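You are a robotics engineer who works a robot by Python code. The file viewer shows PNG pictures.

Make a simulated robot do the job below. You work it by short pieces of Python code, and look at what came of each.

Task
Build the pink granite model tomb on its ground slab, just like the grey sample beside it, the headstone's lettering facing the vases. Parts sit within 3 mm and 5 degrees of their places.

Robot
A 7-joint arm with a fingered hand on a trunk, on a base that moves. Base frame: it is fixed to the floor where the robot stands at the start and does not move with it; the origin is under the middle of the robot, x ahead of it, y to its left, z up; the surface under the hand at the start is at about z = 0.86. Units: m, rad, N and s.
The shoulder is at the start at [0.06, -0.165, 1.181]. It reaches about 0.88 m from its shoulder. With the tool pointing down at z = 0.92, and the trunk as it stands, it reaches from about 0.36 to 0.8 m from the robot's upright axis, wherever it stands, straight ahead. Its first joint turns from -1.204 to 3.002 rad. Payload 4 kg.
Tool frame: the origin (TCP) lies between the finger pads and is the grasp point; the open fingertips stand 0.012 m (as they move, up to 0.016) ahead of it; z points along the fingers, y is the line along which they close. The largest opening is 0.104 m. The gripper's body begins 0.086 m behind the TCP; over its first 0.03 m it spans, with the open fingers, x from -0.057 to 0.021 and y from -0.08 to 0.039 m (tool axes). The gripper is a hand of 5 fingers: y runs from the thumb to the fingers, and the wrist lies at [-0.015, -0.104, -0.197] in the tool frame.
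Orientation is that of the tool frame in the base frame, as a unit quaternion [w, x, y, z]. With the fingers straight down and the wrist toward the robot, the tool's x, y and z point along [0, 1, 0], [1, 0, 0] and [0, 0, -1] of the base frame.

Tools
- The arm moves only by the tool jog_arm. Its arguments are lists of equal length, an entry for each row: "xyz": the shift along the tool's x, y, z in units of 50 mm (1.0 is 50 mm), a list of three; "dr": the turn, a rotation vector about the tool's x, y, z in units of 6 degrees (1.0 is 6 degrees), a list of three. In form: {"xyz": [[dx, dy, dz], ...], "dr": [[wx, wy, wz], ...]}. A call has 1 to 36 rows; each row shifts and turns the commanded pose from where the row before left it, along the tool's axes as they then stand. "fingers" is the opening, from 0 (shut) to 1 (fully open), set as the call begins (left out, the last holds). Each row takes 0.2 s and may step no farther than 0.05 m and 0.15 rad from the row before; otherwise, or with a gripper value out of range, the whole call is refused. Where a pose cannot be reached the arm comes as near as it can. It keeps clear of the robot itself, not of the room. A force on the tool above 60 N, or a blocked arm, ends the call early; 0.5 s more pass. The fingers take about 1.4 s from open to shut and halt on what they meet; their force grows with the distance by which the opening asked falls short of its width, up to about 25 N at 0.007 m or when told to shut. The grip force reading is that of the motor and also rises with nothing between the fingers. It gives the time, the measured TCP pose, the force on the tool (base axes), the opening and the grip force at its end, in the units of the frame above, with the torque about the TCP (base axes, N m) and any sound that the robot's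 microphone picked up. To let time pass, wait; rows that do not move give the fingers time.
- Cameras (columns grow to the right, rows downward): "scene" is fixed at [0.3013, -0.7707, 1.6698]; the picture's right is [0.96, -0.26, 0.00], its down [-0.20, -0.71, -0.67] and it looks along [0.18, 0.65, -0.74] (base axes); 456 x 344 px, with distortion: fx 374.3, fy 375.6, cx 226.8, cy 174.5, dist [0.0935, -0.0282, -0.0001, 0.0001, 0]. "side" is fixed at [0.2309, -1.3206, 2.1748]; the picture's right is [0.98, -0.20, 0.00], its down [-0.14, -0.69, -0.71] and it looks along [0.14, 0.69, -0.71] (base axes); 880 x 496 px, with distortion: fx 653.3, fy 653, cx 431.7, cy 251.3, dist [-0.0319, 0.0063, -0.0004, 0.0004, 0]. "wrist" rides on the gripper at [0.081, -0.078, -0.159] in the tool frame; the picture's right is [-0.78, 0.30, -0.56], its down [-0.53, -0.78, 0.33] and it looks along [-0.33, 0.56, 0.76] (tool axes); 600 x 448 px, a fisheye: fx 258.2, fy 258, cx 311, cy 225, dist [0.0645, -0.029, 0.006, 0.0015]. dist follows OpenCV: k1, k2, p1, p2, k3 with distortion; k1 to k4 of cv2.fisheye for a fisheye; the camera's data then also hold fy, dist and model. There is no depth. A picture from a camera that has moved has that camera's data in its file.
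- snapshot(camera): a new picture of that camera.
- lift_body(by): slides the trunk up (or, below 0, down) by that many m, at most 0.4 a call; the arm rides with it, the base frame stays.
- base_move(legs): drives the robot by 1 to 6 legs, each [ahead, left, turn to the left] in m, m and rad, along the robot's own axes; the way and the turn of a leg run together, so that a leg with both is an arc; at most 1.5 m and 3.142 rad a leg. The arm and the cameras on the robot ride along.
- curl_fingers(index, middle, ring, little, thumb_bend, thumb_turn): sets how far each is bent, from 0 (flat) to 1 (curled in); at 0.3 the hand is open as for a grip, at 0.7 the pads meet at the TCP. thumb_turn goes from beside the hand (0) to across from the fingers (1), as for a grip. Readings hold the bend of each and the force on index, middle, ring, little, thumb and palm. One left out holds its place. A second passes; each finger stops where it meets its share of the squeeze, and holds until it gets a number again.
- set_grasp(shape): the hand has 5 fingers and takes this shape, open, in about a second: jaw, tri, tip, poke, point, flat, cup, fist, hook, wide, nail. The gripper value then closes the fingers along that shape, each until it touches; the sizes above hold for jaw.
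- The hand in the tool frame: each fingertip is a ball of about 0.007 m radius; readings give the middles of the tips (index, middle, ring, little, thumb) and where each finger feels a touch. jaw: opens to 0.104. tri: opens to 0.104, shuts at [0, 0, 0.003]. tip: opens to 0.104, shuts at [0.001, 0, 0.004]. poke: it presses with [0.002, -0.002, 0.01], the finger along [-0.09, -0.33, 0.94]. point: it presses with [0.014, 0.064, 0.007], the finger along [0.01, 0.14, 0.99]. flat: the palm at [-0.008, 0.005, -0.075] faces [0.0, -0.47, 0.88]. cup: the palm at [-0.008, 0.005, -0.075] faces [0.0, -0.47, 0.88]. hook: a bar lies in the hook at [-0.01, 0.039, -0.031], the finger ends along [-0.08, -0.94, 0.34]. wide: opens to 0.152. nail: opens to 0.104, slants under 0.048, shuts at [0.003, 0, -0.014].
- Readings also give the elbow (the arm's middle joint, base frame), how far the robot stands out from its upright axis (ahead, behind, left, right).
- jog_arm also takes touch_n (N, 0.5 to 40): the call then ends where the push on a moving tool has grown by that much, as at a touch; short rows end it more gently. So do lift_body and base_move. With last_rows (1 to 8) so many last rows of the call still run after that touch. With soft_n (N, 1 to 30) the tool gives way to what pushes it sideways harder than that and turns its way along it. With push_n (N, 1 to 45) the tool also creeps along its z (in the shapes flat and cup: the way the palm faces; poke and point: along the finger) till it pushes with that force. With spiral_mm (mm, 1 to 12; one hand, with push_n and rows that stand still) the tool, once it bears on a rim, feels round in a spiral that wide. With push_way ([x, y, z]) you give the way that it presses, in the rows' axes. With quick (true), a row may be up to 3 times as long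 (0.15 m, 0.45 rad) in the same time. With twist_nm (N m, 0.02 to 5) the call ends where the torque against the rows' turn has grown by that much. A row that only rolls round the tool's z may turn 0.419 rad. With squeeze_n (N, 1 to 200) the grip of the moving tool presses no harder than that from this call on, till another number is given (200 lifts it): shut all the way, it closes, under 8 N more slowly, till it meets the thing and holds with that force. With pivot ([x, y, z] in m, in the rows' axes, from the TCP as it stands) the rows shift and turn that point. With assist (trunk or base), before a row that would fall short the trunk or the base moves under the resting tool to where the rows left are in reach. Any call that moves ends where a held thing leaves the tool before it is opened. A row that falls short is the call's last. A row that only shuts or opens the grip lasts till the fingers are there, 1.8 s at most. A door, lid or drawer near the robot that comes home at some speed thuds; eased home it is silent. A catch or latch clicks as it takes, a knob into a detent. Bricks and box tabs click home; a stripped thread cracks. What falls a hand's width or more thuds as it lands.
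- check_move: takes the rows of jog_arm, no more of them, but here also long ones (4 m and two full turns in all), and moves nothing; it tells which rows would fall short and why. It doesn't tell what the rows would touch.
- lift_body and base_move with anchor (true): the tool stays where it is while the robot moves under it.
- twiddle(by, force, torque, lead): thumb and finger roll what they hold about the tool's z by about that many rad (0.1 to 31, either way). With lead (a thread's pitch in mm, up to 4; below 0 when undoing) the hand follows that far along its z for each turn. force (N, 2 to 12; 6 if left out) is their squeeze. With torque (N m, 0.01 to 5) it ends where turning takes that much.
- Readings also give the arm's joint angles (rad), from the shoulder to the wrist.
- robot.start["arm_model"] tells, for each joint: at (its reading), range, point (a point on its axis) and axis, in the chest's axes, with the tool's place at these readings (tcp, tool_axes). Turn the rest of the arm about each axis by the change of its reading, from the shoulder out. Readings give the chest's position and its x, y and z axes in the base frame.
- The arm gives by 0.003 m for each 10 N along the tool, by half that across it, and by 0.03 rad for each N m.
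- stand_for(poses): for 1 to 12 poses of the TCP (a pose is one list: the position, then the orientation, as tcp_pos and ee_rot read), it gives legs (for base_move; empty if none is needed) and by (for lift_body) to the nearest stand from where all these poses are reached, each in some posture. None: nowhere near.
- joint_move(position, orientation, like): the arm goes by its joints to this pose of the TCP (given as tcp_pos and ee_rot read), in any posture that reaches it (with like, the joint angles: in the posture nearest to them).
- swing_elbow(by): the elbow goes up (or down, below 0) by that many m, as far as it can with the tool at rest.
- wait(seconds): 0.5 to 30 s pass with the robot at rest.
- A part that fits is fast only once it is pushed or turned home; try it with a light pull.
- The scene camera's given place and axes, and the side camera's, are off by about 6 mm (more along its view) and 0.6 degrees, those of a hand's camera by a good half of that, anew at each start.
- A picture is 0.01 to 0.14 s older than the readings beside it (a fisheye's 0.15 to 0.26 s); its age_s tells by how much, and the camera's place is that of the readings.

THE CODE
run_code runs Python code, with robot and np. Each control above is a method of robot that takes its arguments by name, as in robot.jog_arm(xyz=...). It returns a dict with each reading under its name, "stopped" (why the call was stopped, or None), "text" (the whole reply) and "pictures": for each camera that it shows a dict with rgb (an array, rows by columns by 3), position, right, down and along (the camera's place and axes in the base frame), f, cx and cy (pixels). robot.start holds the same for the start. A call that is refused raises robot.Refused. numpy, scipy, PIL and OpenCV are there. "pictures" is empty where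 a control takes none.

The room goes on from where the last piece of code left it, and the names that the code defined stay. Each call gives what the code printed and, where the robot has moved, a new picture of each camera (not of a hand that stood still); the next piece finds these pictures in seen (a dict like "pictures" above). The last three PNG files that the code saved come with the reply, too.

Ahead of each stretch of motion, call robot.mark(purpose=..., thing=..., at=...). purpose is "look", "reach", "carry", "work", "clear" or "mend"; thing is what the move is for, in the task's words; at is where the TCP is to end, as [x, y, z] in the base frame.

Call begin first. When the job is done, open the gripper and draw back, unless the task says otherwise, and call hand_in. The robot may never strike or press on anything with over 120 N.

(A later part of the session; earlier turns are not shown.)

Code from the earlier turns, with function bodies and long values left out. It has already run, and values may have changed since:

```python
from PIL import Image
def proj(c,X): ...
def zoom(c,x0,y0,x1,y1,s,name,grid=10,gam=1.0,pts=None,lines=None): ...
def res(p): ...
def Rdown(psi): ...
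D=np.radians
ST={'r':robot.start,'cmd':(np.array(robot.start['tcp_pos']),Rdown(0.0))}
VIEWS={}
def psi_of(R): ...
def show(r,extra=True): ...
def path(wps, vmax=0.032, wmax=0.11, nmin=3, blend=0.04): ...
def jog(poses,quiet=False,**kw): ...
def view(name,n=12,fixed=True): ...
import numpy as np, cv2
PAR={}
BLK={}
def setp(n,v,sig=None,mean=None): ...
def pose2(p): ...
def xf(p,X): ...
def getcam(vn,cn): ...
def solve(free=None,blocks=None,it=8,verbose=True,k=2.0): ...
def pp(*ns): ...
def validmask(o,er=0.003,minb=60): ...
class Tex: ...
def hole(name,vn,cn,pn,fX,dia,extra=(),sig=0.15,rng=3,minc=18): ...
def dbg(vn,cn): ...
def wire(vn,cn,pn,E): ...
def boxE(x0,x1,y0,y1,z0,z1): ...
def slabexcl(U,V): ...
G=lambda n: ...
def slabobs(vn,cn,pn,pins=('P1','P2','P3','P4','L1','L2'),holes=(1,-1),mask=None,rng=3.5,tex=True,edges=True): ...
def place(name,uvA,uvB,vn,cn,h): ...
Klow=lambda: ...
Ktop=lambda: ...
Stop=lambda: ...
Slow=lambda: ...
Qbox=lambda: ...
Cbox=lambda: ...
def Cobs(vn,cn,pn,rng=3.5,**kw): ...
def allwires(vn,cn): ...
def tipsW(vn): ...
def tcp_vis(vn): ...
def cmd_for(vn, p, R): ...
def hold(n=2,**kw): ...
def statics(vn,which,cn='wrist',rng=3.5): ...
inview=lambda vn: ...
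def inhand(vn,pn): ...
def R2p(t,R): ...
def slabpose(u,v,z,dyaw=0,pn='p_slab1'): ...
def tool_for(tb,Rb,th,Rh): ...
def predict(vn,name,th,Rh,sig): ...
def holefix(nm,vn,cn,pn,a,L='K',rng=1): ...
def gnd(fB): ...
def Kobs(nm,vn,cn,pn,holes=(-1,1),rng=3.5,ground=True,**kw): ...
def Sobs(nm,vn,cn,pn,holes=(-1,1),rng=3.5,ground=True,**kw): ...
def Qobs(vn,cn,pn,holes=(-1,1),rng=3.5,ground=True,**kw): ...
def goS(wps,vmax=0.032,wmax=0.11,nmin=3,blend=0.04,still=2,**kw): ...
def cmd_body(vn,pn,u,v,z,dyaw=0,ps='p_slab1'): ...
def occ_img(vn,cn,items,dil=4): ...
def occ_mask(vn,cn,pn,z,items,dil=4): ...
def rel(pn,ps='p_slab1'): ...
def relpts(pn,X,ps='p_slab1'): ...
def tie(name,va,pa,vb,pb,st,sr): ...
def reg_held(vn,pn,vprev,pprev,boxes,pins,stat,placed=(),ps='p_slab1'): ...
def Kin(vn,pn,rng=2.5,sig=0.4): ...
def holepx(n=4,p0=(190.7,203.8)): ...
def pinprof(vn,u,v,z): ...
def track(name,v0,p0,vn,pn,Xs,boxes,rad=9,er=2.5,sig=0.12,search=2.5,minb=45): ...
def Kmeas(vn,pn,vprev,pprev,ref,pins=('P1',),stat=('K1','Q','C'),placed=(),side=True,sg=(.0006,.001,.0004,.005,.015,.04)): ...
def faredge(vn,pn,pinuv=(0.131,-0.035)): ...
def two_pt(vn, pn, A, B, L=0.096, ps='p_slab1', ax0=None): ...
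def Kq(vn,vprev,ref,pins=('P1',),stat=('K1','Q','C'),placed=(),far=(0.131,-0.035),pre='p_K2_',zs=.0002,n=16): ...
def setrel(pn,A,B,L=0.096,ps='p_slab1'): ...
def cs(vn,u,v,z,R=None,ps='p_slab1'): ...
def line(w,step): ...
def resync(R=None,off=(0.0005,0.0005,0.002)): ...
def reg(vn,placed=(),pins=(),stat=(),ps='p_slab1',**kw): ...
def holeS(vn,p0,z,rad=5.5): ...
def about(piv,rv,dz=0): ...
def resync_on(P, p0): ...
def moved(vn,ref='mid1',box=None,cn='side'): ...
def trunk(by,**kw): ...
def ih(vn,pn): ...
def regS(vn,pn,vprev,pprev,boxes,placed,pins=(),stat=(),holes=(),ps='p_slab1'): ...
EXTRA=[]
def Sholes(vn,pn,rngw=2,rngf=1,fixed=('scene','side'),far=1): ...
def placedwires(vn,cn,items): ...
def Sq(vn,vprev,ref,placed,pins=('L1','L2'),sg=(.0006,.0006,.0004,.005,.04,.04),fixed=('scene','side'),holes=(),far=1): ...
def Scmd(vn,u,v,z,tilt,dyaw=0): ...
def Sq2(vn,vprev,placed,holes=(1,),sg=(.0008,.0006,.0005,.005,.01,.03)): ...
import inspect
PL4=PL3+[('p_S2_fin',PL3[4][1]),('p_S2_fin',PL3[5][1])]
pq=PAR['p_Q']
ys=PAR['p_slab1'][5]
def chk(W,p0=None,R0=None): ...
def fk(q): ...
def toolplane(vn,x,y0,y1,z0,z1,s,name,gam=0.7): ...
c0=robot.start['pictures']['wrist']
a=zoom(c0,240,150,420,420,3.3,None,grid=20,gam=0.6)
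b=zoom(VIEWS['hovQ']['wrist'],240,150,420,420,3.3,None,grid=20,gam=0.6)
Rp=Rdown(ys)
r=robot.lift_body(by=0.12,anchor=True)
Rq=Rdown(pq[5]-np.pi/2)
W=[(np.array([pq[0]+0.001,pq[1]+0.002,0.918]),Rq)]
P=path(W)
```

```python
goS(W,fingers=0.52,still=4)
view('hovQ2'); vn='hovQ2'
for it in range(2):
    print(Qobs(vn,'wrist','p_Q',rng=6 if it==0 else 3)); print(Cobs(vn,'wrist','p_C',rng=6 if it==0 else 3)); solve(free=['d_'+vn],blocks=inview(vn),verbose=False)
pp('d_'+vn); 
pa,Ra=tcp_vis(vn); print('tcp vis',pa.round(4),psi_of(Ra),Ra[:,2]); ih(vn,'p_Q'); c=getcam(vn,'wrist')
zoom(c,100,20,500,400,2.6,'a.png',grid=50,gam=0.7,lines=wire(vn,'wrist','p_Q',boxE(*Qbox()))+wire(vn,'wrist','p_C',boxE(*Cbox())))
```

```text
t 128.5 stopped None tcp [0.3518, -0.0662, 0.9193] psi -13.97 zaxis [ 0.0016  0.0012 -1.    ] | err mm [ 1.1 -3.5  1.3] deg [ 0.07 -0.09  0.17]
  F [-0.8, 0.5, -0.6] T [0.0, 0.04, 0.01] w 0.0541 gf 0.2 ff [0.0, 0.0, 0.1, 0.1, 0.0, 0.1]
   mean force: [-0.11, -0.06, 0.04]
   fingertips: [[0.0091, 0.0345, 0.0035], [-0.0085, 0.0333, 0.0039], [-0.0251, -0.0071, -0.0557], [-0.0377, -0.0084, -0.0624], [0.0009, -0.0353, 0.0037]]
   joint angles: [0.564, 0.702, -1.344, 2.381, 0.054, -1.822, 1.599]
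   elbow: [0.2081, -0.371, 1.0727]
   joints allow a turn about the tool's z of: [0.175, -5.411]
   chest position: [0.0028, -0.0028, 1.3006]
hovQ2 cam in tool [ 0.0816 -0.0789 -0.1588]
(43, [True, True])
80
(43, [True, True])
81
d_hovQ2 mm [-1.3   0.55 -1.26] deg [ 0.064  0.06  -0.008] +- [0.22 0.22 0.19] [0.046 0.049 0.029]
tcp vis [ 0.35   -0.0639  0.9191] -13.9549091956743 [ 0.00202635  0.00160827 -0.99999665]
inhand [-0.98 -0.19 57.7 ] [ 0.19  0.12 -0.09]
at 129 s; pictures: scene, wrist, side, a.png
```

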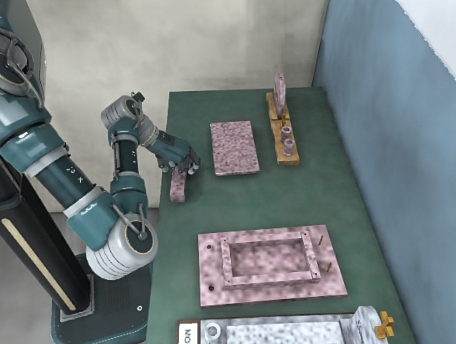

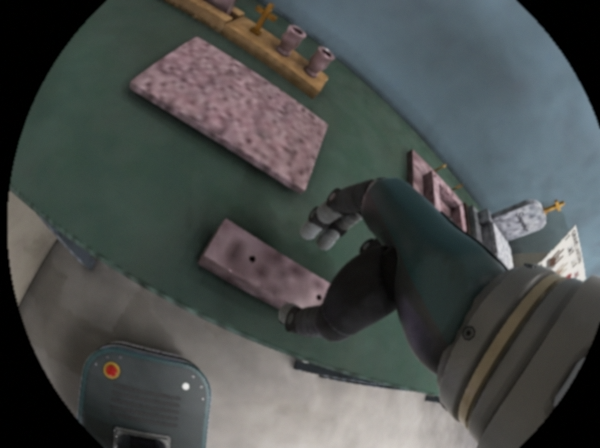

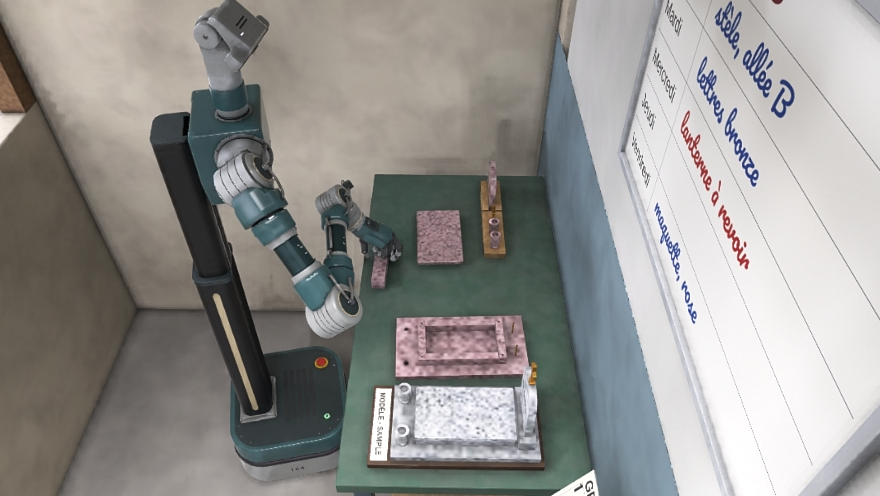

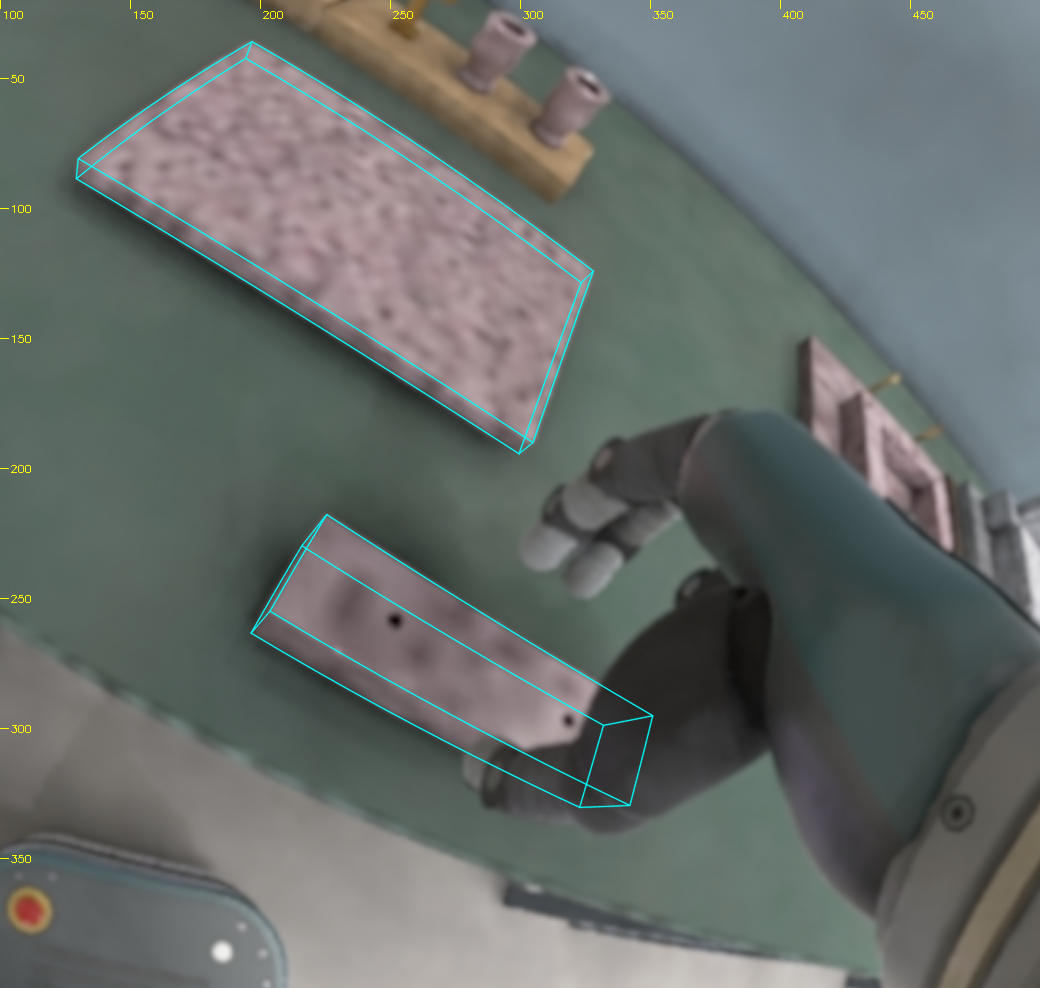

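```python
tq,RQ=pose2(PAR['p_Q'])
pg=tq+[0,0,0.030-0.002]
w=cmd_for(vn,pg,Rq)
goS([w],vmax=0.02,still=2)
hold(2,fingers=0.26)
r=robot.wait(seconds=0.5); ST['r']=r; show(r); print(r['touch'])
view('grQ'); vn='grQ'
setp('p_Q_gr',PAR['p_Q'].copy(),[.003,.003,.0003,.003,.003,.05])
for it in range(2):
    print(Cobs(vn,'wrist','p_C',rng=4), Qobs(vn,'wrist','p_Q_gr',rng=4)); solve(free=['d_'+vn,'p_Q_gr'],blocks=inview(vn),verbose=False)
pp('d_'+vn); ih(vn,'p_Q_gr'); print(PAR['p_Q_gr']-PAR['p_Q']); c=getcam(vn,'wrist')
zoom(c,150,130,450,400,3.4,'a.png',grid=50,gam=0.7,lines=wire(vn,'wrist','p_Q_gr',boxE(*Qbox())))
```

```text
t 129.8 stopped None tcp [0.3505, -0.0666, 0.8902] psi -13.97 zaxis [ 0.0032  0.0025 -1.    ] | err mm [ 0.1 -3.1  1.9] deg [ 0.23 -0.3   0.36]
  F [-0.3, 1.1, 0.1] T [-0.03, 0.01, 0.03] w 0.0541 gf 0.1 ff [0.1, 0.0, 0.0, 0.1, 0.0, 0.0]
   mean force: [-0.17, -0.2, -0.09]
   fingertips: [[0.0091, 0.0345, 0.0035], [-0.0085, 0.0333, 0.0039], [-0.0251, -0.0071, -0.0557], [-0.0377, -0.0084, -0.0624], [0.0009, -0.0353, 0.0037]]
   joint angles: [0.536, 0.709, -1.389, 2.314, 0.002, -1.745, 1.628]
   elbow: [0.2014, -0.3685, 1.0706]
   joints allow a turn about the tool's z of: [0.349, -5.411]
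   chest position: [0.0027, -0.0028, 1.301]
t 131.3 stopped None tcp [0.3505, -0.0667, 0.8901] psi -13.97 zaxis [ 0.0016  0.0012 -1.    ] | err mm [ 0.1 -3.2  1.8] deg [ 0.16 -0.21  0.36]
  F [-0.6, -0.4, -0.4] T [0.0, -0.02, -0.04] w 0.0301 gf 16.5 ff [9.9, 9.5, 0.0, 0.1, 19.1, 0.0]
   mean force: [-0.5, 0.15, -0.14]
   fingertips: [[0.0087, 0.0233, 0.0043], [-0.0087, 0.0231, 0.003], [-0.0259, -0.0071, -0.0619], [-0.036, -0.008, -0.0679], [0.0003, -0.0218, 0.002]]
   touch: [[0.0074, 0.0189, 0.0034], [-0.0084, 0.0191, 0.0031], -, -, [-0.0002, -0.0169, 0.0026]]
   joint angles: [0.536, 0.709, -1.389, 2.314, 0.002, -1.745, 1.628]
   elbow: [0.2014, -0.3685, 1.0706]
   joints allow a turn about the tool's z of: [0.349, -5.411]
   chest position: [0.0028, -0.0029, 1.301]
t 131.8 stopped None tcp [0.3508, -0.0668, 0.8903] psi -14.13 zaxis [ 4.4e-03  9.0e-04 -1.0e+00] | err mm [ 0.4 -3.3  2. ] deg [ 0.14 -0.37  0.2 ]
  F [1.5, -0.5, 0.3] T [-0.02, -0.03, -0.05] w 0.0312 gf 14.9 ff [6.2, 5.5, 0.0, 0.0, 10.7, 0.1]
   mean force: [1.02, -0.14, 0.03]
   fingertips: [[0.0087, 0.0233, 0.0043], [-0.0084, 0.0232, 0.0042], [-0.0253, -0.0058, -0.0648], [-0.0374, -0.0054, -0.0703], [-0.0004, -0.0233, 0.0031]]
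   touch: [[0.0075, 0.0177, 0.0039], [-0.0082, 0.0181, 0.0043], -, -, [-0.0001, -0.0173, 0.0029]]
   joint angles: [0.538, 0.709, -1.388, 2.314, 0.002, -1.745, 1.628]
   elbow: [0.2014, -0.3685, 1.0706]
   chest position: [0.0029, -0.0029, 1.301]
[[0.0075, 0.0177, 0.0039], [-0.0082, 0.0181, 0.0043], None, None, [-0.0001, -0.0173, 0.0029]]
grQ cam in tool [ 0.0823 -0.0767 -0.1594]
80 (4, [False, True])
79 (32, [False, True])
d_grQ mm [-1.77  2.18 -1.91] deg [0.216 0.154 0.038] +- [0.37 0.25 0.27] [0.056 0.065 0.044]
inhand [-0.95  1.92 29.01] [ 0.38  0.24 -0.25]
[ 1.79971500e-03 -5.66914619e-04 -8.37757691e-05  4.78804237e-04
  1.68330609e-03 -2.84173630e-03]
at 132 s; pictures: scene, wrist, side, a.png
```

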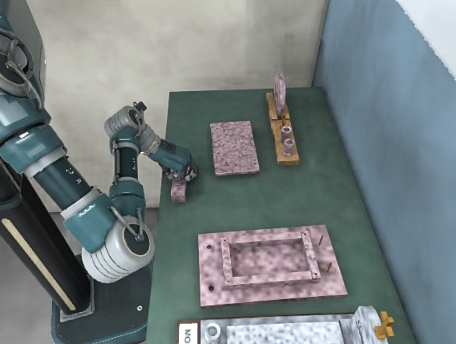

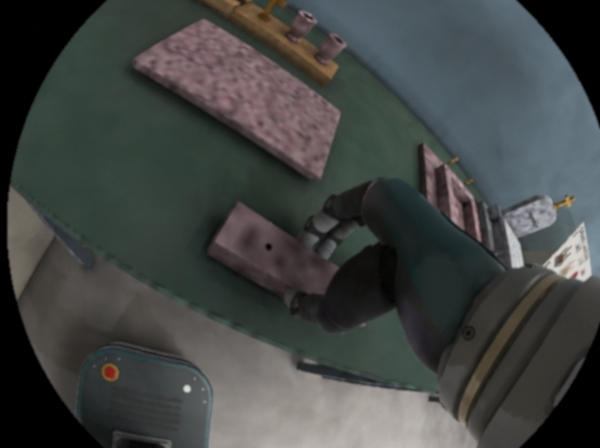

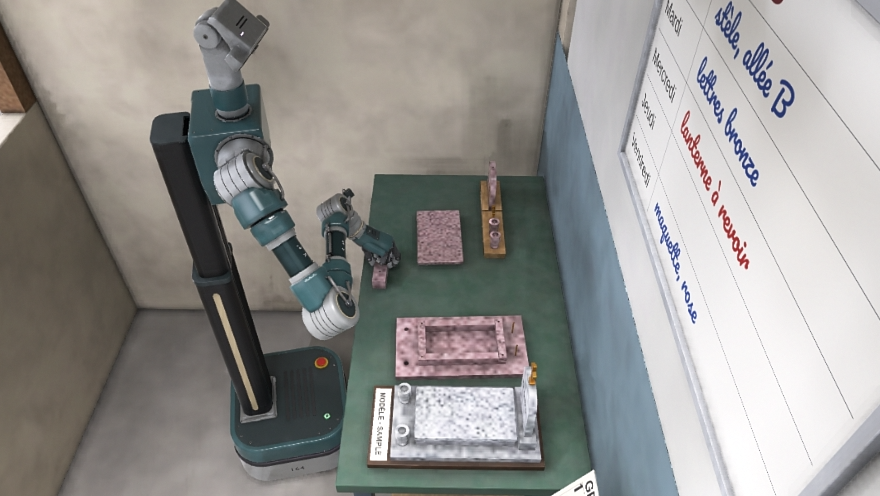

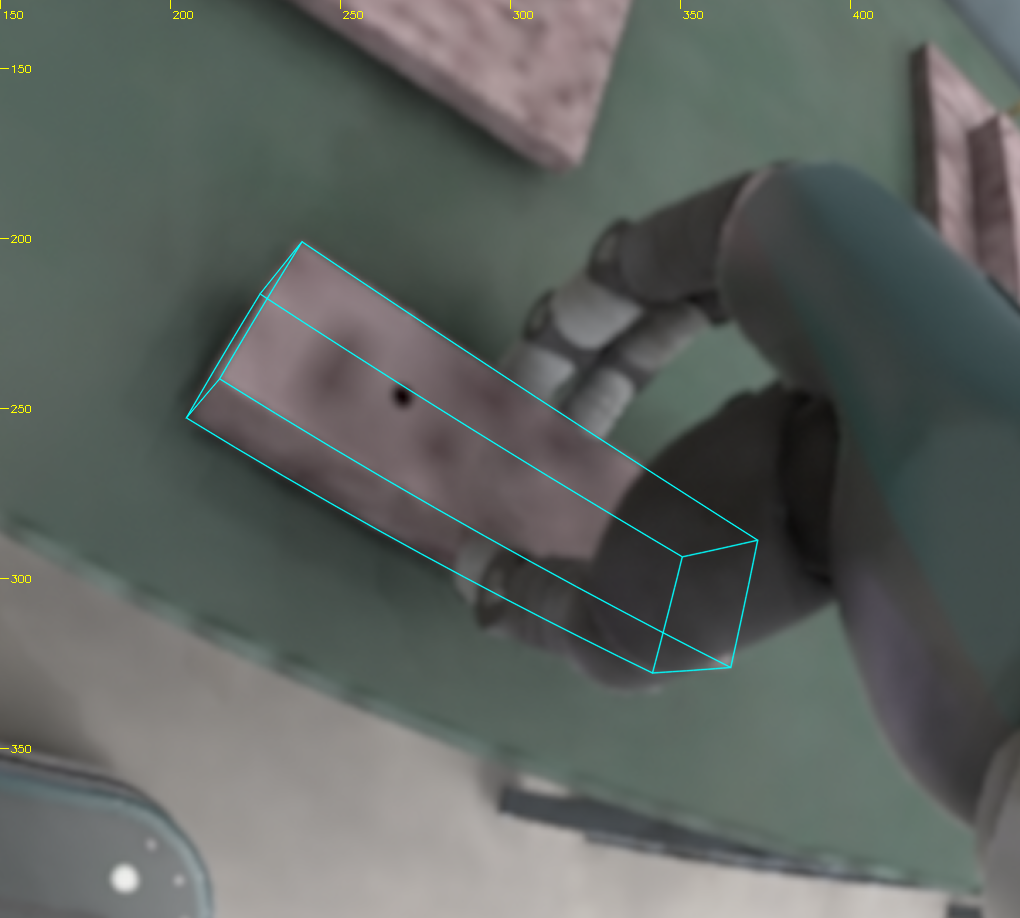

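```python
robot.mark(purpose='carry',thing='plinth',at=list(xf(PAR['p_slab1'],[0.131,0,0.035])))
p0,R0=ST['cmd']
goS([(p0+[0.004,-0.004,0.035],R0)],vmax=0.014,still=4)
view('upQ'); vn='upQ'
th,Rh=inhand('grQ','p_Q_gr'); getcam(vn,'wrist')
for it in range(2):
    Cobs(vn,'wrist','p_C',rng=4); solve(free=['d_'+vn],blocks=inview(vn),verbose=False)
predict(vn,'p_Q_up',th,Rh,[.003,.003,.003,.05,.05,.05])
for it in range(2):
    print(Qobs(vn,'wrist','p_Q_up',rng=5,ground=False)); solve(free=['p_Q_up'],blocks=inview(vn),verbose=False)
pp('d_'+vn); ih(vn,'p_Q_up'); pp('p_Q_up'); c=getcam(vn,'wrist')
zoom(c,150,130,450,400,3.4,'a.png',grid=50,gam=0.7,lines=wire(vn,'wrist','p_Q_up',boxE(*Qbox())))
```

```text
t 133.8 stopped None tcp [0.3543, -0.0705, 0.9245] psi -13.97 zaxis [ 0.0016  0.0012 -1.    ] | err mm [-0.1 -3.   1.2] deg [ 0.16 -0.21  0.36]
  F [-0.5, 0.4, -4.3] T [0.0, -0.01, -0.01] w 0.0314 gf 16.8 ff [7.8, 6.6, 0.1, 0.0, 14.2, 0.0]
   mean force: [-0.02, 0.1, -3.84]
   fingertips: [[0.0087, 0.0233, 0.0043], [-0.0081, 0.0224, 0.0039], [-0.0246, -0.0034, -0.0648], [-0.0377, -0.0054, -0.0698], [0.0001, -0.0239, 0.0012]]
   touch: [[0.0084, 0.0182, 0.004], [-0.0089, 0.0188, 0.0037], -, -, [0.0001, -0.0182, 0.003]]
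   joint angles: [0.572, 0.712, -1.33, 2.389, 0.072, -1.824, 1.59]
   elbow: [0.206, -0.3746, 1.0731]
   joints allow a turn about the tool's z of: [0.175, -5.411]
   chest position: [0.0032, -0.0029, 1.301]
upQ cam in tool [ 0.0817 -0.0778 -0.1605]
(29, [False, True])
(29, [False, True])
d_upQ mm [-2.22  1.19 -0.61] deg [0.128 0.088 0.056] +- [0.4  0.32 0.32] [0.066 0.071 0.046]
inhand [-0.59  1.52 29.19] [ 0.26 -0.41 -0.46]
p_Q_up mm [354.91 -68.6  895.49] deg [ 0.361 -0.606 75.895] +- [0.29 0.19 0.66] [0.432 0.505 0.28 ]
at 134 s; pictures: scene, wrist, side, a.png
```

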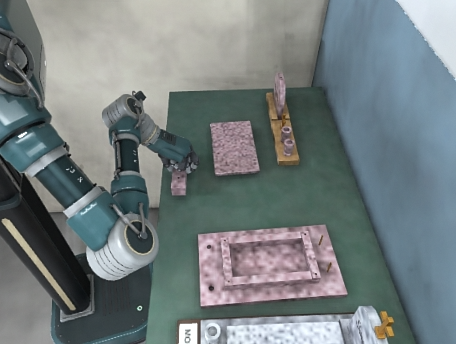

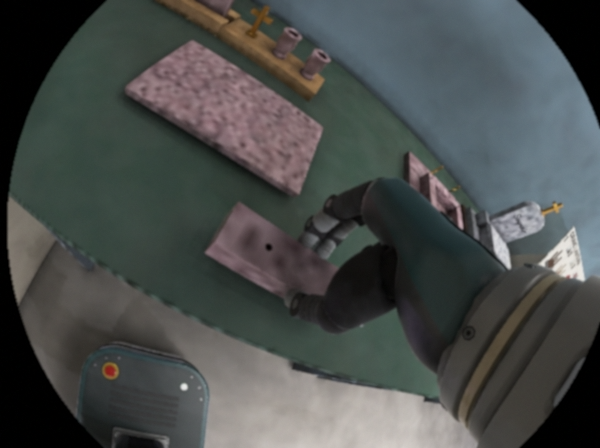

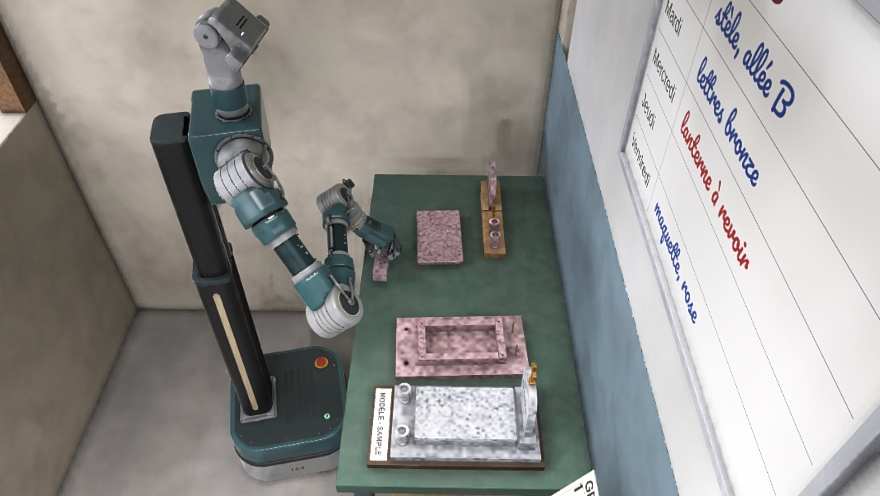

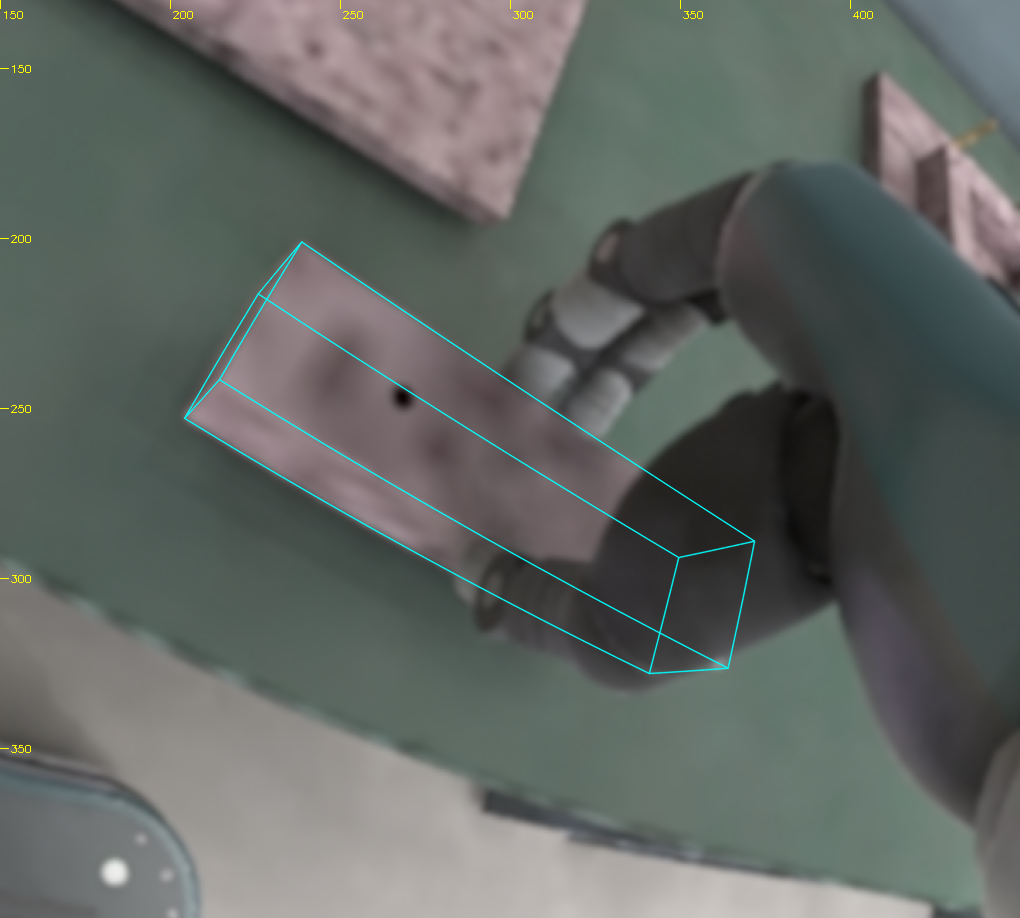

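```python
w=cmd_body('upQ','p_Q_up',0.131,0,0.054,np.pi/2)
Rw=Rdown(psi_of(w[1]) if abs(psi_of(w[1]))<1.6 else D(psi_of(w[1])))
print(w[0],psi_of(w[1]),psi_of(Rw))
p0,R0=ST['cmd']
W=[(np.array([0.42,-0.15,0.968]),R0),(w[0]+[-0.03,0.035,0.008],Rw),(w[0],Rw)]
P=path(W,vmax=0.03,blend=0.08); print(len(P),chk(P))
jog(P+[P[-1]]*5)
view('ovQ'); vn='ovQ'
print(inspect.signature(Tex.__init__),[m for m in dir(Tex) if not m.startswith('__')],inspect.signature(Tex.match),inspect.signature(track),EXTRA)
regS(vn,'p_Q_ov','upQ','p_Q_up',[Qbox],PL4,pins=())
for it in range(2):
    print(Qobs(vn,'wrist','p_Q_ov',rng=3,ground=False))
print(rel('p_Q_ov')*[1000,1000,1000,57.3,57.3,57.3])
c=getcam(vn,'wrist')
zoom(c,130,130,450,400,3.2,'a.png',grid=50,gam=0.7,lines=wire(vn,'wrist','p_Q_ov',boxE(*Qbox()))+placedwires(vn,'wrist',PL4))
```

```text
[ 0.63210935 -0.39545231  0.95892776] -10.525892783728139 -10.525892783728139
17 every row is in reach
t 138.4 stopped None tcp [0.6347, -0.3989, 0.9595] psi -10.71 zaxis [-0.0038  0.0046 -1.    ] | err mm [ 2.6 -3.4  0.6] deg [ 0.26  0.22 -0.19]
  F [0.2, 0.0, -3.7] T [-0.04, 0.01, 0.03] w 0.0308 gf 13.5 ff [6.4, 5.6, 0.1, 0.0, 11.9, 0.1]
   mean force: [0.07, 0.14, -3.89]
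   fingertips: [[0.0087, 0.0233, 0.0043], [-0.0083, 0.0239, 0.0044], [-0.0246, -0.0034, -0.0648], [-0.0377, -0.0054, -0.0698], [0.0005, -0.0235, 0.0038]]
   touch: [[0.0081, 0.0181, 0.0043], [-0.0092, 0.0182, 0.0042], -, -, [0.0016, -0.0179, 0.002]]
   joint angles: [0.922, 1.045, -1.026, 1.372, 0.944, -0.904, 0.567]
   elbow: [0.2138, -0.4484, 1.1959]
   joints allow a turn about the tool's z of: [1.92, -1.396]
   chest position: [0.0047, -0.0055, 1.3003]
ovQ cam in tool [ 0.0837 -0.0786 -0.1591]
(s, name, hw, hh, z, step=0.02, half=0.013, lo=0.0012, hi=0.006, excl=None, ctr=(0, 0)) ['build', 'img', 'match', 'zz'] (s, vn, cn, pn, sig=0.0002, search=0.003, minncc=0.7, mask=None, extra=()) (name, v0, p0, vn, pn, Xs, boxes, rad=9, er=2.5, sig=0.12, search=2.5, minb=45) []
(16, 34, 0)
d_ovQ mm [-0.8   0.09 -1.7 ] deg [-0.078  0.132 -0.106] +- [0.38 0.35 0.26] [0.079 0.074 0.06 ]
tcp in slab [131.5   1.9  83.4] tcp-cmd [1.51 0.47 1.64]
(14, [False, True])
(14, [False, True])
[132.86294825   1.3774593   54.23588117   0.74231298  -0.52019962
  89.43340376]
at 138 s; pictures: scene, wrist, side, a.png
```

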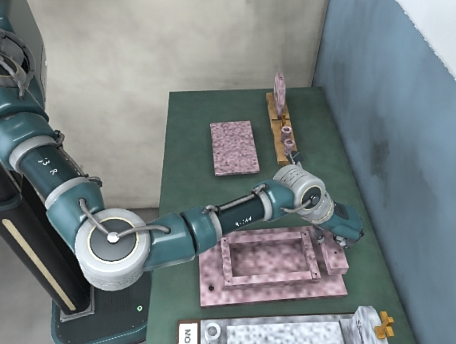

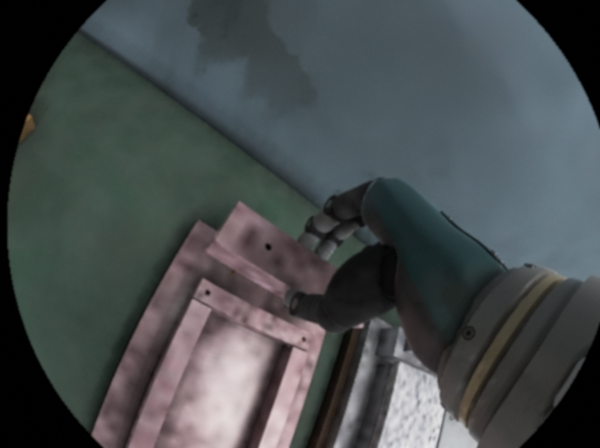

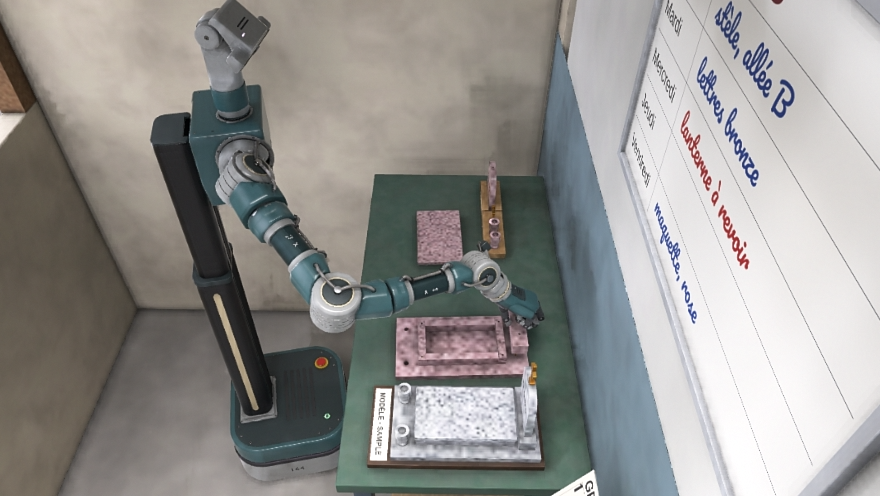

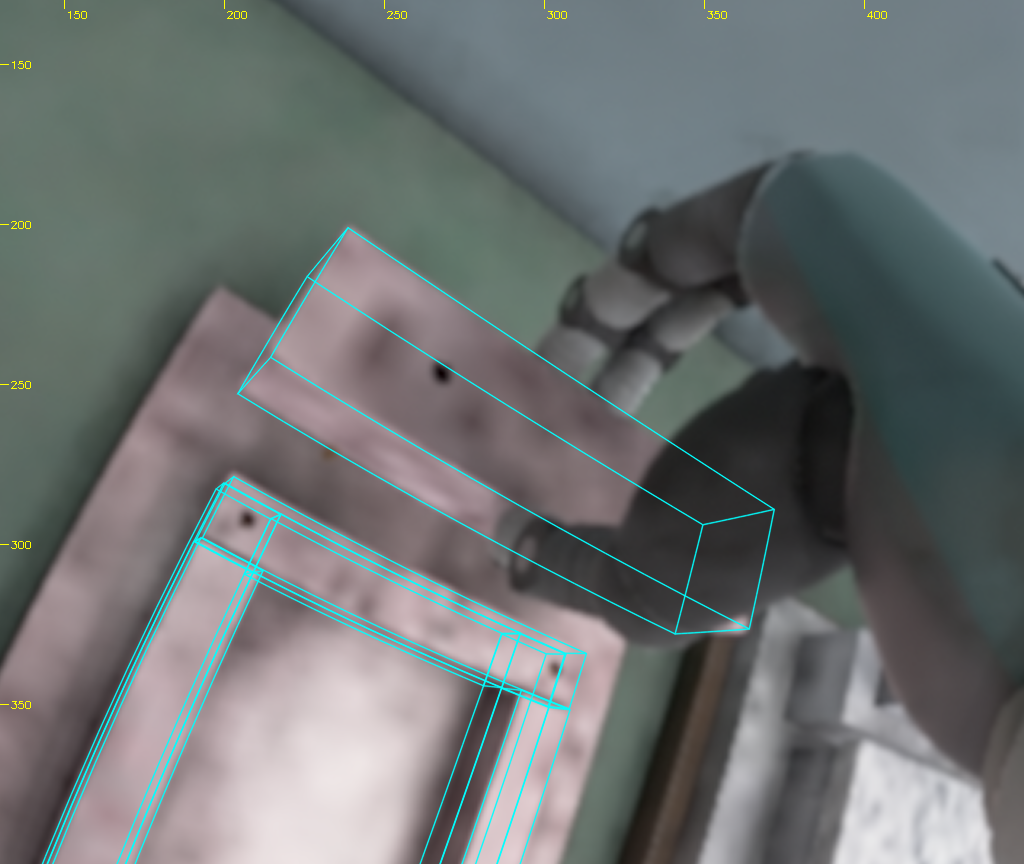

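```python
def holeQ(pn,ps='p_slab1'):
    X=np.array([[a*G('slab')[5],0,z] for a in(1,-1) for z in(0,0.03)]); return (relpts(pn,X,ps)*1000).round(2)
tie('Q1','grQ','p_Q_gr','upQ','p_Q_up',0.0003,0.004); tie('Q2','upQ','p_Q_up','ovQ','p_Q_ov',0.0003,0.004)
vs=['grQ','upQ','ovQ']
bl=lambda k:any(inview(v)(k) for v in vs)
print([k for k in BLK if bl(k)])
solve(free=['d_'+v for v in vs]+['p_Q_gr','p_Q_up','p_Q_ov'],blocks=bl,verbose=False)
for v,p in zip(vs,['p_Q_gr','p_Q_up','p_Q_ov']): ih(v,p); pp('d_'+v)
pp('p_Q_ov'); print(holeQ('p_Q_ov'))
for cn,box,s in(('scene',(295,215,375,295),11),('side',(485,295,565,375),11)):
    c=getcam('ovQ',cn)
    zoom(c,*box,s,cn+'z.png',gam=0.8,lines=wire('ovQ',cn,'p_Q_ov',boxE(*Qbox())),pts=proj(c,xf(PAR['p_Q_ov'],np.array([[-G('slab')[5],0,0.03]]))).tolist()+proj(c,xf(PAR['p_slab1'],np.array([[0.131,-0.0351,0],[0.131,-0.0351,0.042],[0.096,-0.0511,0.024],[0.096,0.0511,0.024]]))).tolist())
c=getcam('ovQ','wrist')
zoom(c,180,190,330,360,6,'a.png',grid=20,gam=0.7,pts=proj(c,xf(PAR['p_slab1'],np.array([[0.131,0.0351,0],[0.096,-0.0511,0.024],[0.096,0.0511,0.024],[0.16,0.0904,0]]))).tolist()+proj(c,xf(PAR['p_Q_ov'],np.array([[G('slab')[5],0,0.03]]))).tolist())
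```

```text
['edge_Cy0z1_grQ_wrist', 'edge_Cy1z0_grQ_wrist', 'edge_Cx0z1_grQ_wrist', 'edge_Cx1z1_grQ_wrist', 'edge_Cx0y1_grQ_wrist', 'edge_Qx1z0_grQ_wrist', 'edge_Qx1y0_grQ_wrist', 'edge_Qy0z1_grQ_wrist', 'edge_Qy1z0_grQ_wrist', 'edge_Qx0z1_grQ_wrist', 'hole_Qh1_grQ_wrist', 'edge_Cy0z1_upQ_wrist', 'edge_Cy1z0_upQ_wrist', 'edge_Cx0z1_upQ_wrist', 'edge_Cx1z1_upQ_wrist', 'edge_Cx1y1_upQ_wrist', 'edge_Cx0y1_upQ_wrist', 'edge_Qy0z1_upQ_wrist', 'edge_Qy1z0_upQ_wrist', 'edge_Qx1z0_upQ_wrist', 'edge_Qx1y0_upQ_wrist', 'hole_Qh1_upQ_wrist', 'tex_slab_ovQ_wrist', 'edge_slaby0z1_ovQ_wrist', 'edge_slaby1z1_ovQ_wrist', 'edge_slabx1z1_ovQ_wrist', 'edge_Qy0z1_ovQ_wrist', 'edge_Qx1z0_ovQ_wrist', 'edge_Qx1y0_ovQ_wrist', 'hole_Qh1_ovQ_wrist', 'con_Q1_upQ_', 'con_Q2_ovQ_']
inhand [-0.98  1.79 28.92] [ 0.53  0.34 -0.3 ]
d_grQ mm [-1.74  2.24 -1.83] deg [0.23  0.145 0.043] +- [0.37 0.25 0.27] [0.056 0.065 0.044]
inhand [-1.05  1.42 28.98] [ 0.7   0.42 -0.38]
d_upQ mm [-2.21  1.19 -0.6 ] deg [0.129 0.087 0.056] +- [0.4  0.32 0.31] [0.065 0.07  0.046]
inhand [-1.23  1.5  29.12] [ 1.07  0.63 -0.4 ]
d_ovQ mm [-0.8   0.09 -1.7 ] deg [-0.078  0.132 -0.106] +- [0.38 0.35 0.26] [0.079 0.074 0.06 ]
p_Q_ov mm [ 634.74 -396.39  931.44] deg [ 0.683  0.523 78.32 ] +- [0.26 0.19 0.42] [0.3   0.261 0.217]
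[[133.68  35.87  53.98]
 [134.04  36.14  83.98]
 [131.99 -34.41  54.62]
 [132.36 -34.14  84.62]]
at 138 s; pictures: scenez.png, sidez.png, a.png
```

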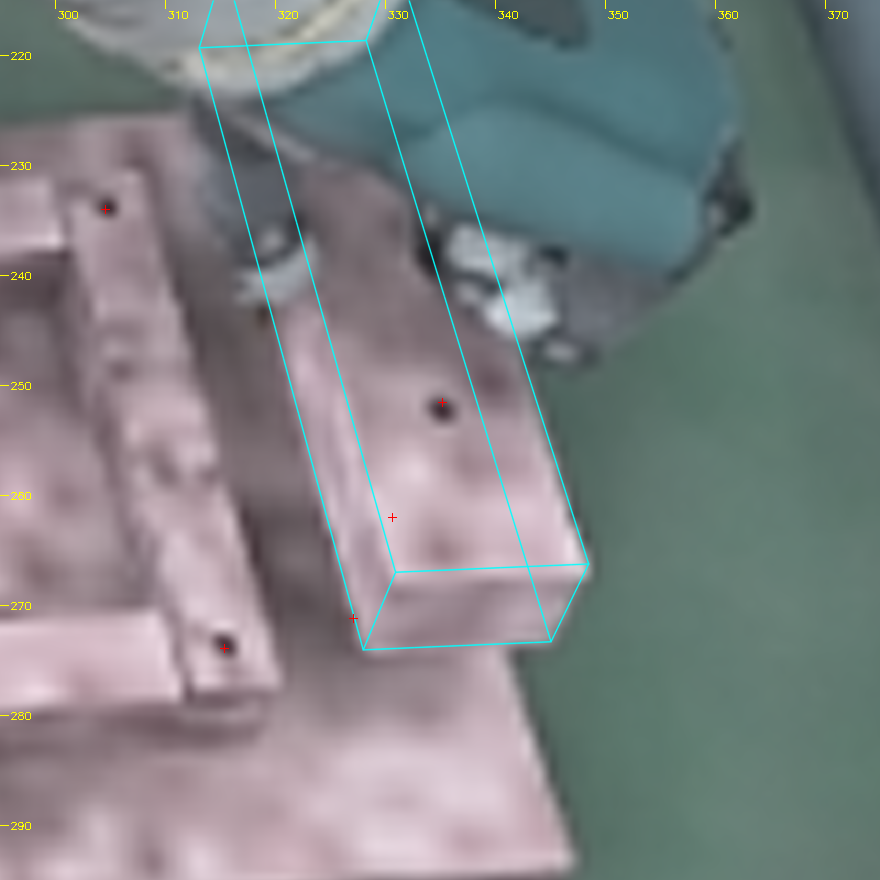

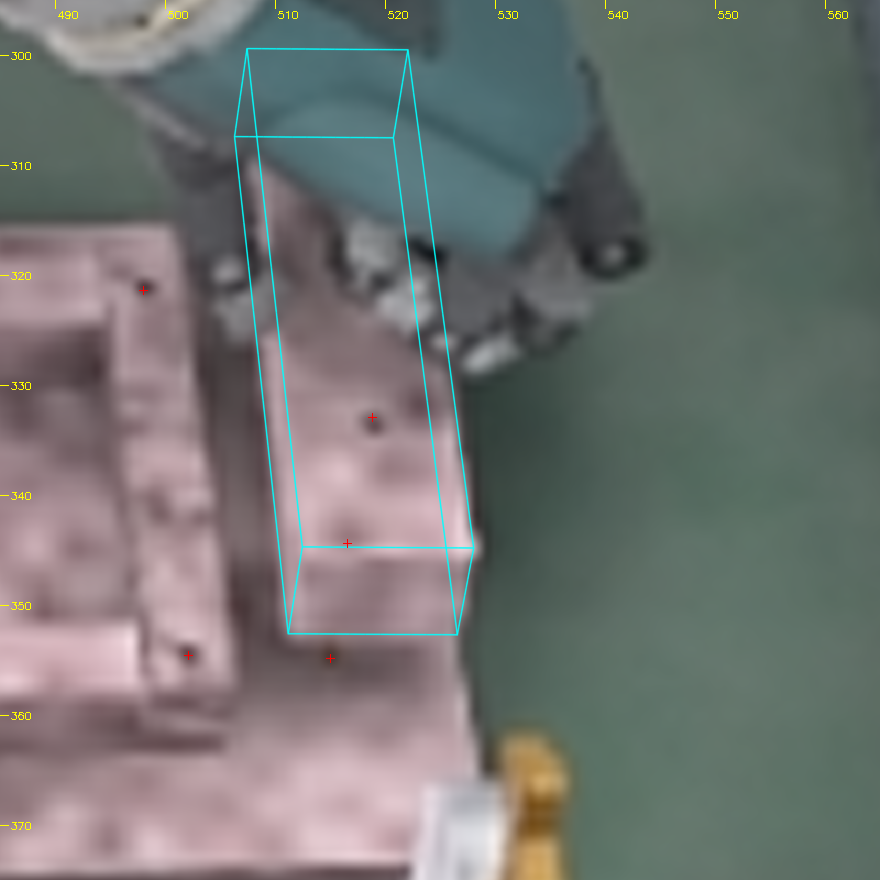

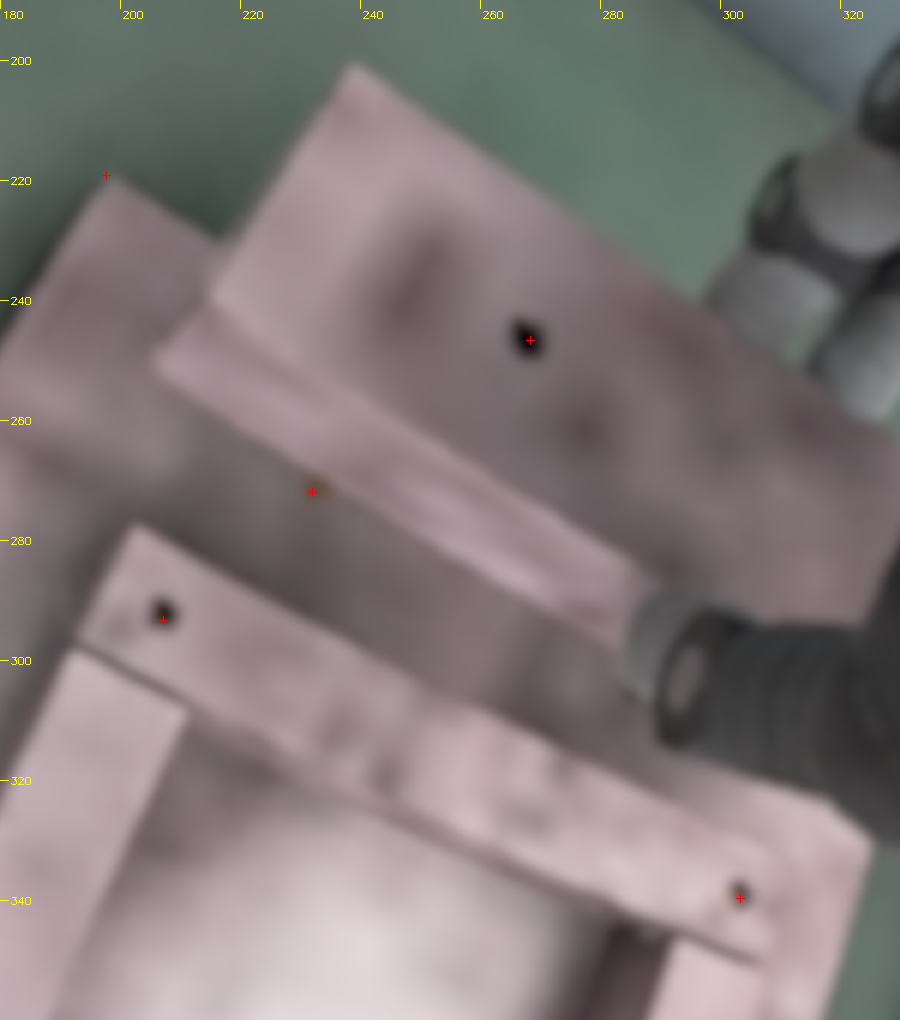

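```python
def kerbholes(vn,cn,which=((1,1),(1,-1),(-1,1),(-1,-1)),sig=0.3,rng=2):
    return [hole('KH%d%d'%(a,b),vn,cn,'p_slab1',lambda a=a,b=b:(a*G('slab')[2],b*G('slab')[3],0.0241),0.0042,['g_slab'],sig=sig,rng=rng if cn=='wrist' else 1) is not None for a,b in which]
def holeres(vn):
    for k in BLK:
        if inview(vn)(k) and k.startswith('hole'): print(k,np.round(BLK[k][1](),2))
vn='ovQ'
print(kerbholes(vn,'wrist',((1,1),(1,-1))),kerbholes(vn,'scene'),kerbholes(vn,'side'))
for cn in('scene','side'):
    print(hole('Qh-1',vn,cn,'p_Q_ov',lambda:(-G('slab')[5],0,G('Q')[2]),0.0042,['g_Q','g_slab'],rng=1))
holeres(vn)
solve(free=['d_'+v for v in vs]+['p_Q_gr','p_Q_up','p_Q_ov'],blocks=bl,verbose=False)
holeres(vn)
for v,p in zip(vs,['p_Q_gr','p_Q_up','p_Q_ov']): ih(v,p); pp('d_'+v)
pp('p_Q_ov'); print(holeQ('p_Q_ov'))
print([k for k in PAR if k.startswith(('c_','e_'))],[ (k,PAR[k].round(4)) for k in PAR if k.startswith(('c_','e_'))])
```

```text
[True, True] [True, True, True, True] [True, True, True, True]
[335.09646411 252.22602039   0.43675954 146.80042835  -5.66309944
   2.35083326   0.72681545   1.21429675]
[ 5.18943264e+02  3.33540637e+02  3.19160708e-01  1.34835009e+02
 -4.62020866e+00  3.48214861e+00  4.32554863e-01  1.29964455e+00]
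hole_Qh1_ovQ_wrist [3.04 0.57]
hole_KH11_ovQ_wrist [-0.13  3.51]
hole_KH1-1_ovQ_wrist [0.1  2.51]
hole_KH11_ovQ_scene [-0.4   1.09]
hole_KH1-1_ovQ_scene [-0.04  0.44]
hole_KH-11_ovQ_scene [ 0.64 -0.06]
hole_KH-1-1_ovQ_scene [ 0.69 -0.61]
hole_KH11_ovQ_side [-0.88  0.33]
hole_KH1-1_ovQ_side [-0.22  0.59]
hole_KH-11_ovQ_side [-0.21 -0.97]
hole_KH-1-1_ovQ_side [ 1.25 -0.14]
hole_Qh-1_ovQ_scene [ 0.39 -4.27]
hole_Qh-1_ovQ_side [-0.94 -4.04]
hole_Qh1_ovQ_wrist [4.44 1.02]
hole_KH11_ovQ_wrist [-0.26  3.11]
hole_KH1-1_ovQ_wrist [0.23 2.09]
hole_KH11_ovQ_scene [-0.4   1.09]
hole_KH1-1_ovQ_scene [-0.04  0.44]
hole_KH-11_ovQ_scene [ 0.64 -0.06]
hole_KH-1-1_ovQ_scene [ 0.69 -0.61]
hole_KH11_ovQ_side [-0.88  0.33]
hole_KH1-1_ovQ_side [-0.22  0.59]
hole_KH-11_ovQ_side [-0.21 -0.97]
hole_KH-1-1_ovQ_side [ 1.25 -0.14]
hole_Qh-1_ovQ_scene [ 0.84 -1.55]
hole_Qh-1_ovQ_side [-0.44 -1.39]
inhand [-0.99  1.87 29.09] [ 0.47  0.26 -0.35]
d_grQ mm [-1.8   2.18 -1.93] deg [0.215 0.16  0.038] +- [0.37 0.24 0.27] [0.055 0.065 0.044]
inhand [-1.03  1.56 29.34] [ 0.61  0.21 -0.48]
d_upQ mm [-2.21  1.19 -0.61] deg [0.128 0.088 0.056] +- [0.4  0.32 0.31] [0.065 0.07  0.046]
inhand [-1.3   1.71 29.74] [ 0.99  0.24 -0.54]
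d_ovQ mm [-0.63  0.26 -1.62] deg [-0.079  0.1   -0.066] +- [0.35 0.33 0.24] [0.076 0.071 0.056]
p_Q_ov mm [ 634.82 -396.6   930.74] deg [ 0.825  0.09  78.371] +- [0.19 0.17 0.31] [0.289 0.224 0.173]
[[133.77  35.68  53.54]
 [134.21  35.72  83.54]
 [132.15 -34.6   53.65]
 [132.58 -34.57  83.65]]
['c_scene', 'c_side', 'c_wrist', 'e_bot'] [('c_scene', array([-0.    , -0.0023,  0.003 , -0.0087, -0.0043,  0.0032])), ('c_side', array([ 0.0026,  0.0014, -0.0009,  0.0026,  0.0026,  0.0011])), ('c_wrist', array([ 0.0004,  0.0003, -0.0018,  0.0029,  0.0089,  0.0002])), ('e_bot', array([0.0009]))]
at 138 s; pictures: none, as the robot has not moved
```

```python
for v,p in zip(vs,['p_Q_gr','p_Q_up','p_Q_ov']):
    h=hole('Qh1',v,'wrist',p,lambda:(G('slab')[5],0,G('Q')[2]),0.0042,['g_Q','g_slab'],rng=3); print(v,np.round(h,2))
for k in BLK:
    if any(inview(v)(k) for v in vs) and k.startswith(('edge_Q','hole_Q','con')): r_=BLK[k][1](); print(k,len(r_),np.round(r_,1))
A=VIEWS['upQ']['wrist']['rgb'];B=VIEWS['ovQ']['wrist']['rgb']
a=zoom(A,190,190,350,320,4,None,gam=0.7);b=zoom(B,190,190,350,320,4,None,gam=0.7)
Image.fromarray(np.hstack([a,b])).save('a.png')
```

```text
grQ [268.26 246.48   1.27  78.73  -0.62  -0.79   0.96   1.12]
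upQ [268.38 246.83   1.27  80.1   -0.56  -0.77   0.98   1.17]
ovQ [267.89 246.53   1.27  84.92  -0.94  -1.1    0.94   1.1 ]
edge_Qx1z0_grQ_wrist 1 [0.5]
edge_Qx1y0_grQ_wrist 4 [ 3.2  1.3  0.5 -1.4]
edge_Qy0z1_grQ_wrist 13 [-0.7 -0.9  0.4  0.1 -0.3 -0.7 -0.2 -0.5 -0.4 -0.4  0.2  0.1  0.2]
edge_Qy1z0_grQ_wrist 13 [ 0.3  0.7  0.4 -0.2 -0.3 -0.2 -0.7 -0.8 -0.8 -0.4  0.3 -0.1  0.6]
edge_Qx0z1_grQ_wrist 1 [0.4]
edge_Qy0z1_upQ_wrist 11 [-0.1 -0.   0.3  0.1 -0.1 -0.5 -0.4 -0.1 -0.1 -0.4 -0.6]
edge_Qy1z0_upQ_wrist 14 [-0.2  0.2  0.2  0.4  0.1 -0.3 -0.3 -1.  -0.4 -0.9  0.  -0.9 -0.3 -0.4]
edge_Qx1z0_upQ_wrist 1 [-0.9]
edge_Qx1y0_upQ_wrist 3 [ 1.8 -3.1 -2.1]
edge_Qy0z1_ovQ_wrist 8 [ 1.   1.   0.1 -0.  -0.  -0.1 -0.5 -1.3]
edge_Qx1z0_ovQ_wrist 2 [3.5 3.1]
edge_Qx1y0_ovQ_wrist 4 [ 2.6  1.  -0.4 -2.2]
con_Q1_upQ_ 6 [-0.1 -1.   0.8  0.6  0.2  0.6]
con_Q2_ovQ_ 6 [-0.9  0.5  1.3  0.3 -0.1  1.7]
hole_Qh-1_ovQ_scene 2 [ 0.8 -1.6]
hole_Qh-1_ovQ_side 2 [-0.4 -1.4]
hole_Qh1_grQ_wrist 2 [1.  0.2]
hole_Qh1_upQ_wrist 2 [-0.6 -0.1]
hole_Qh1_ovQ_wrist 2 [4.4 1. ]
at 138 s; pictures: a.png
```

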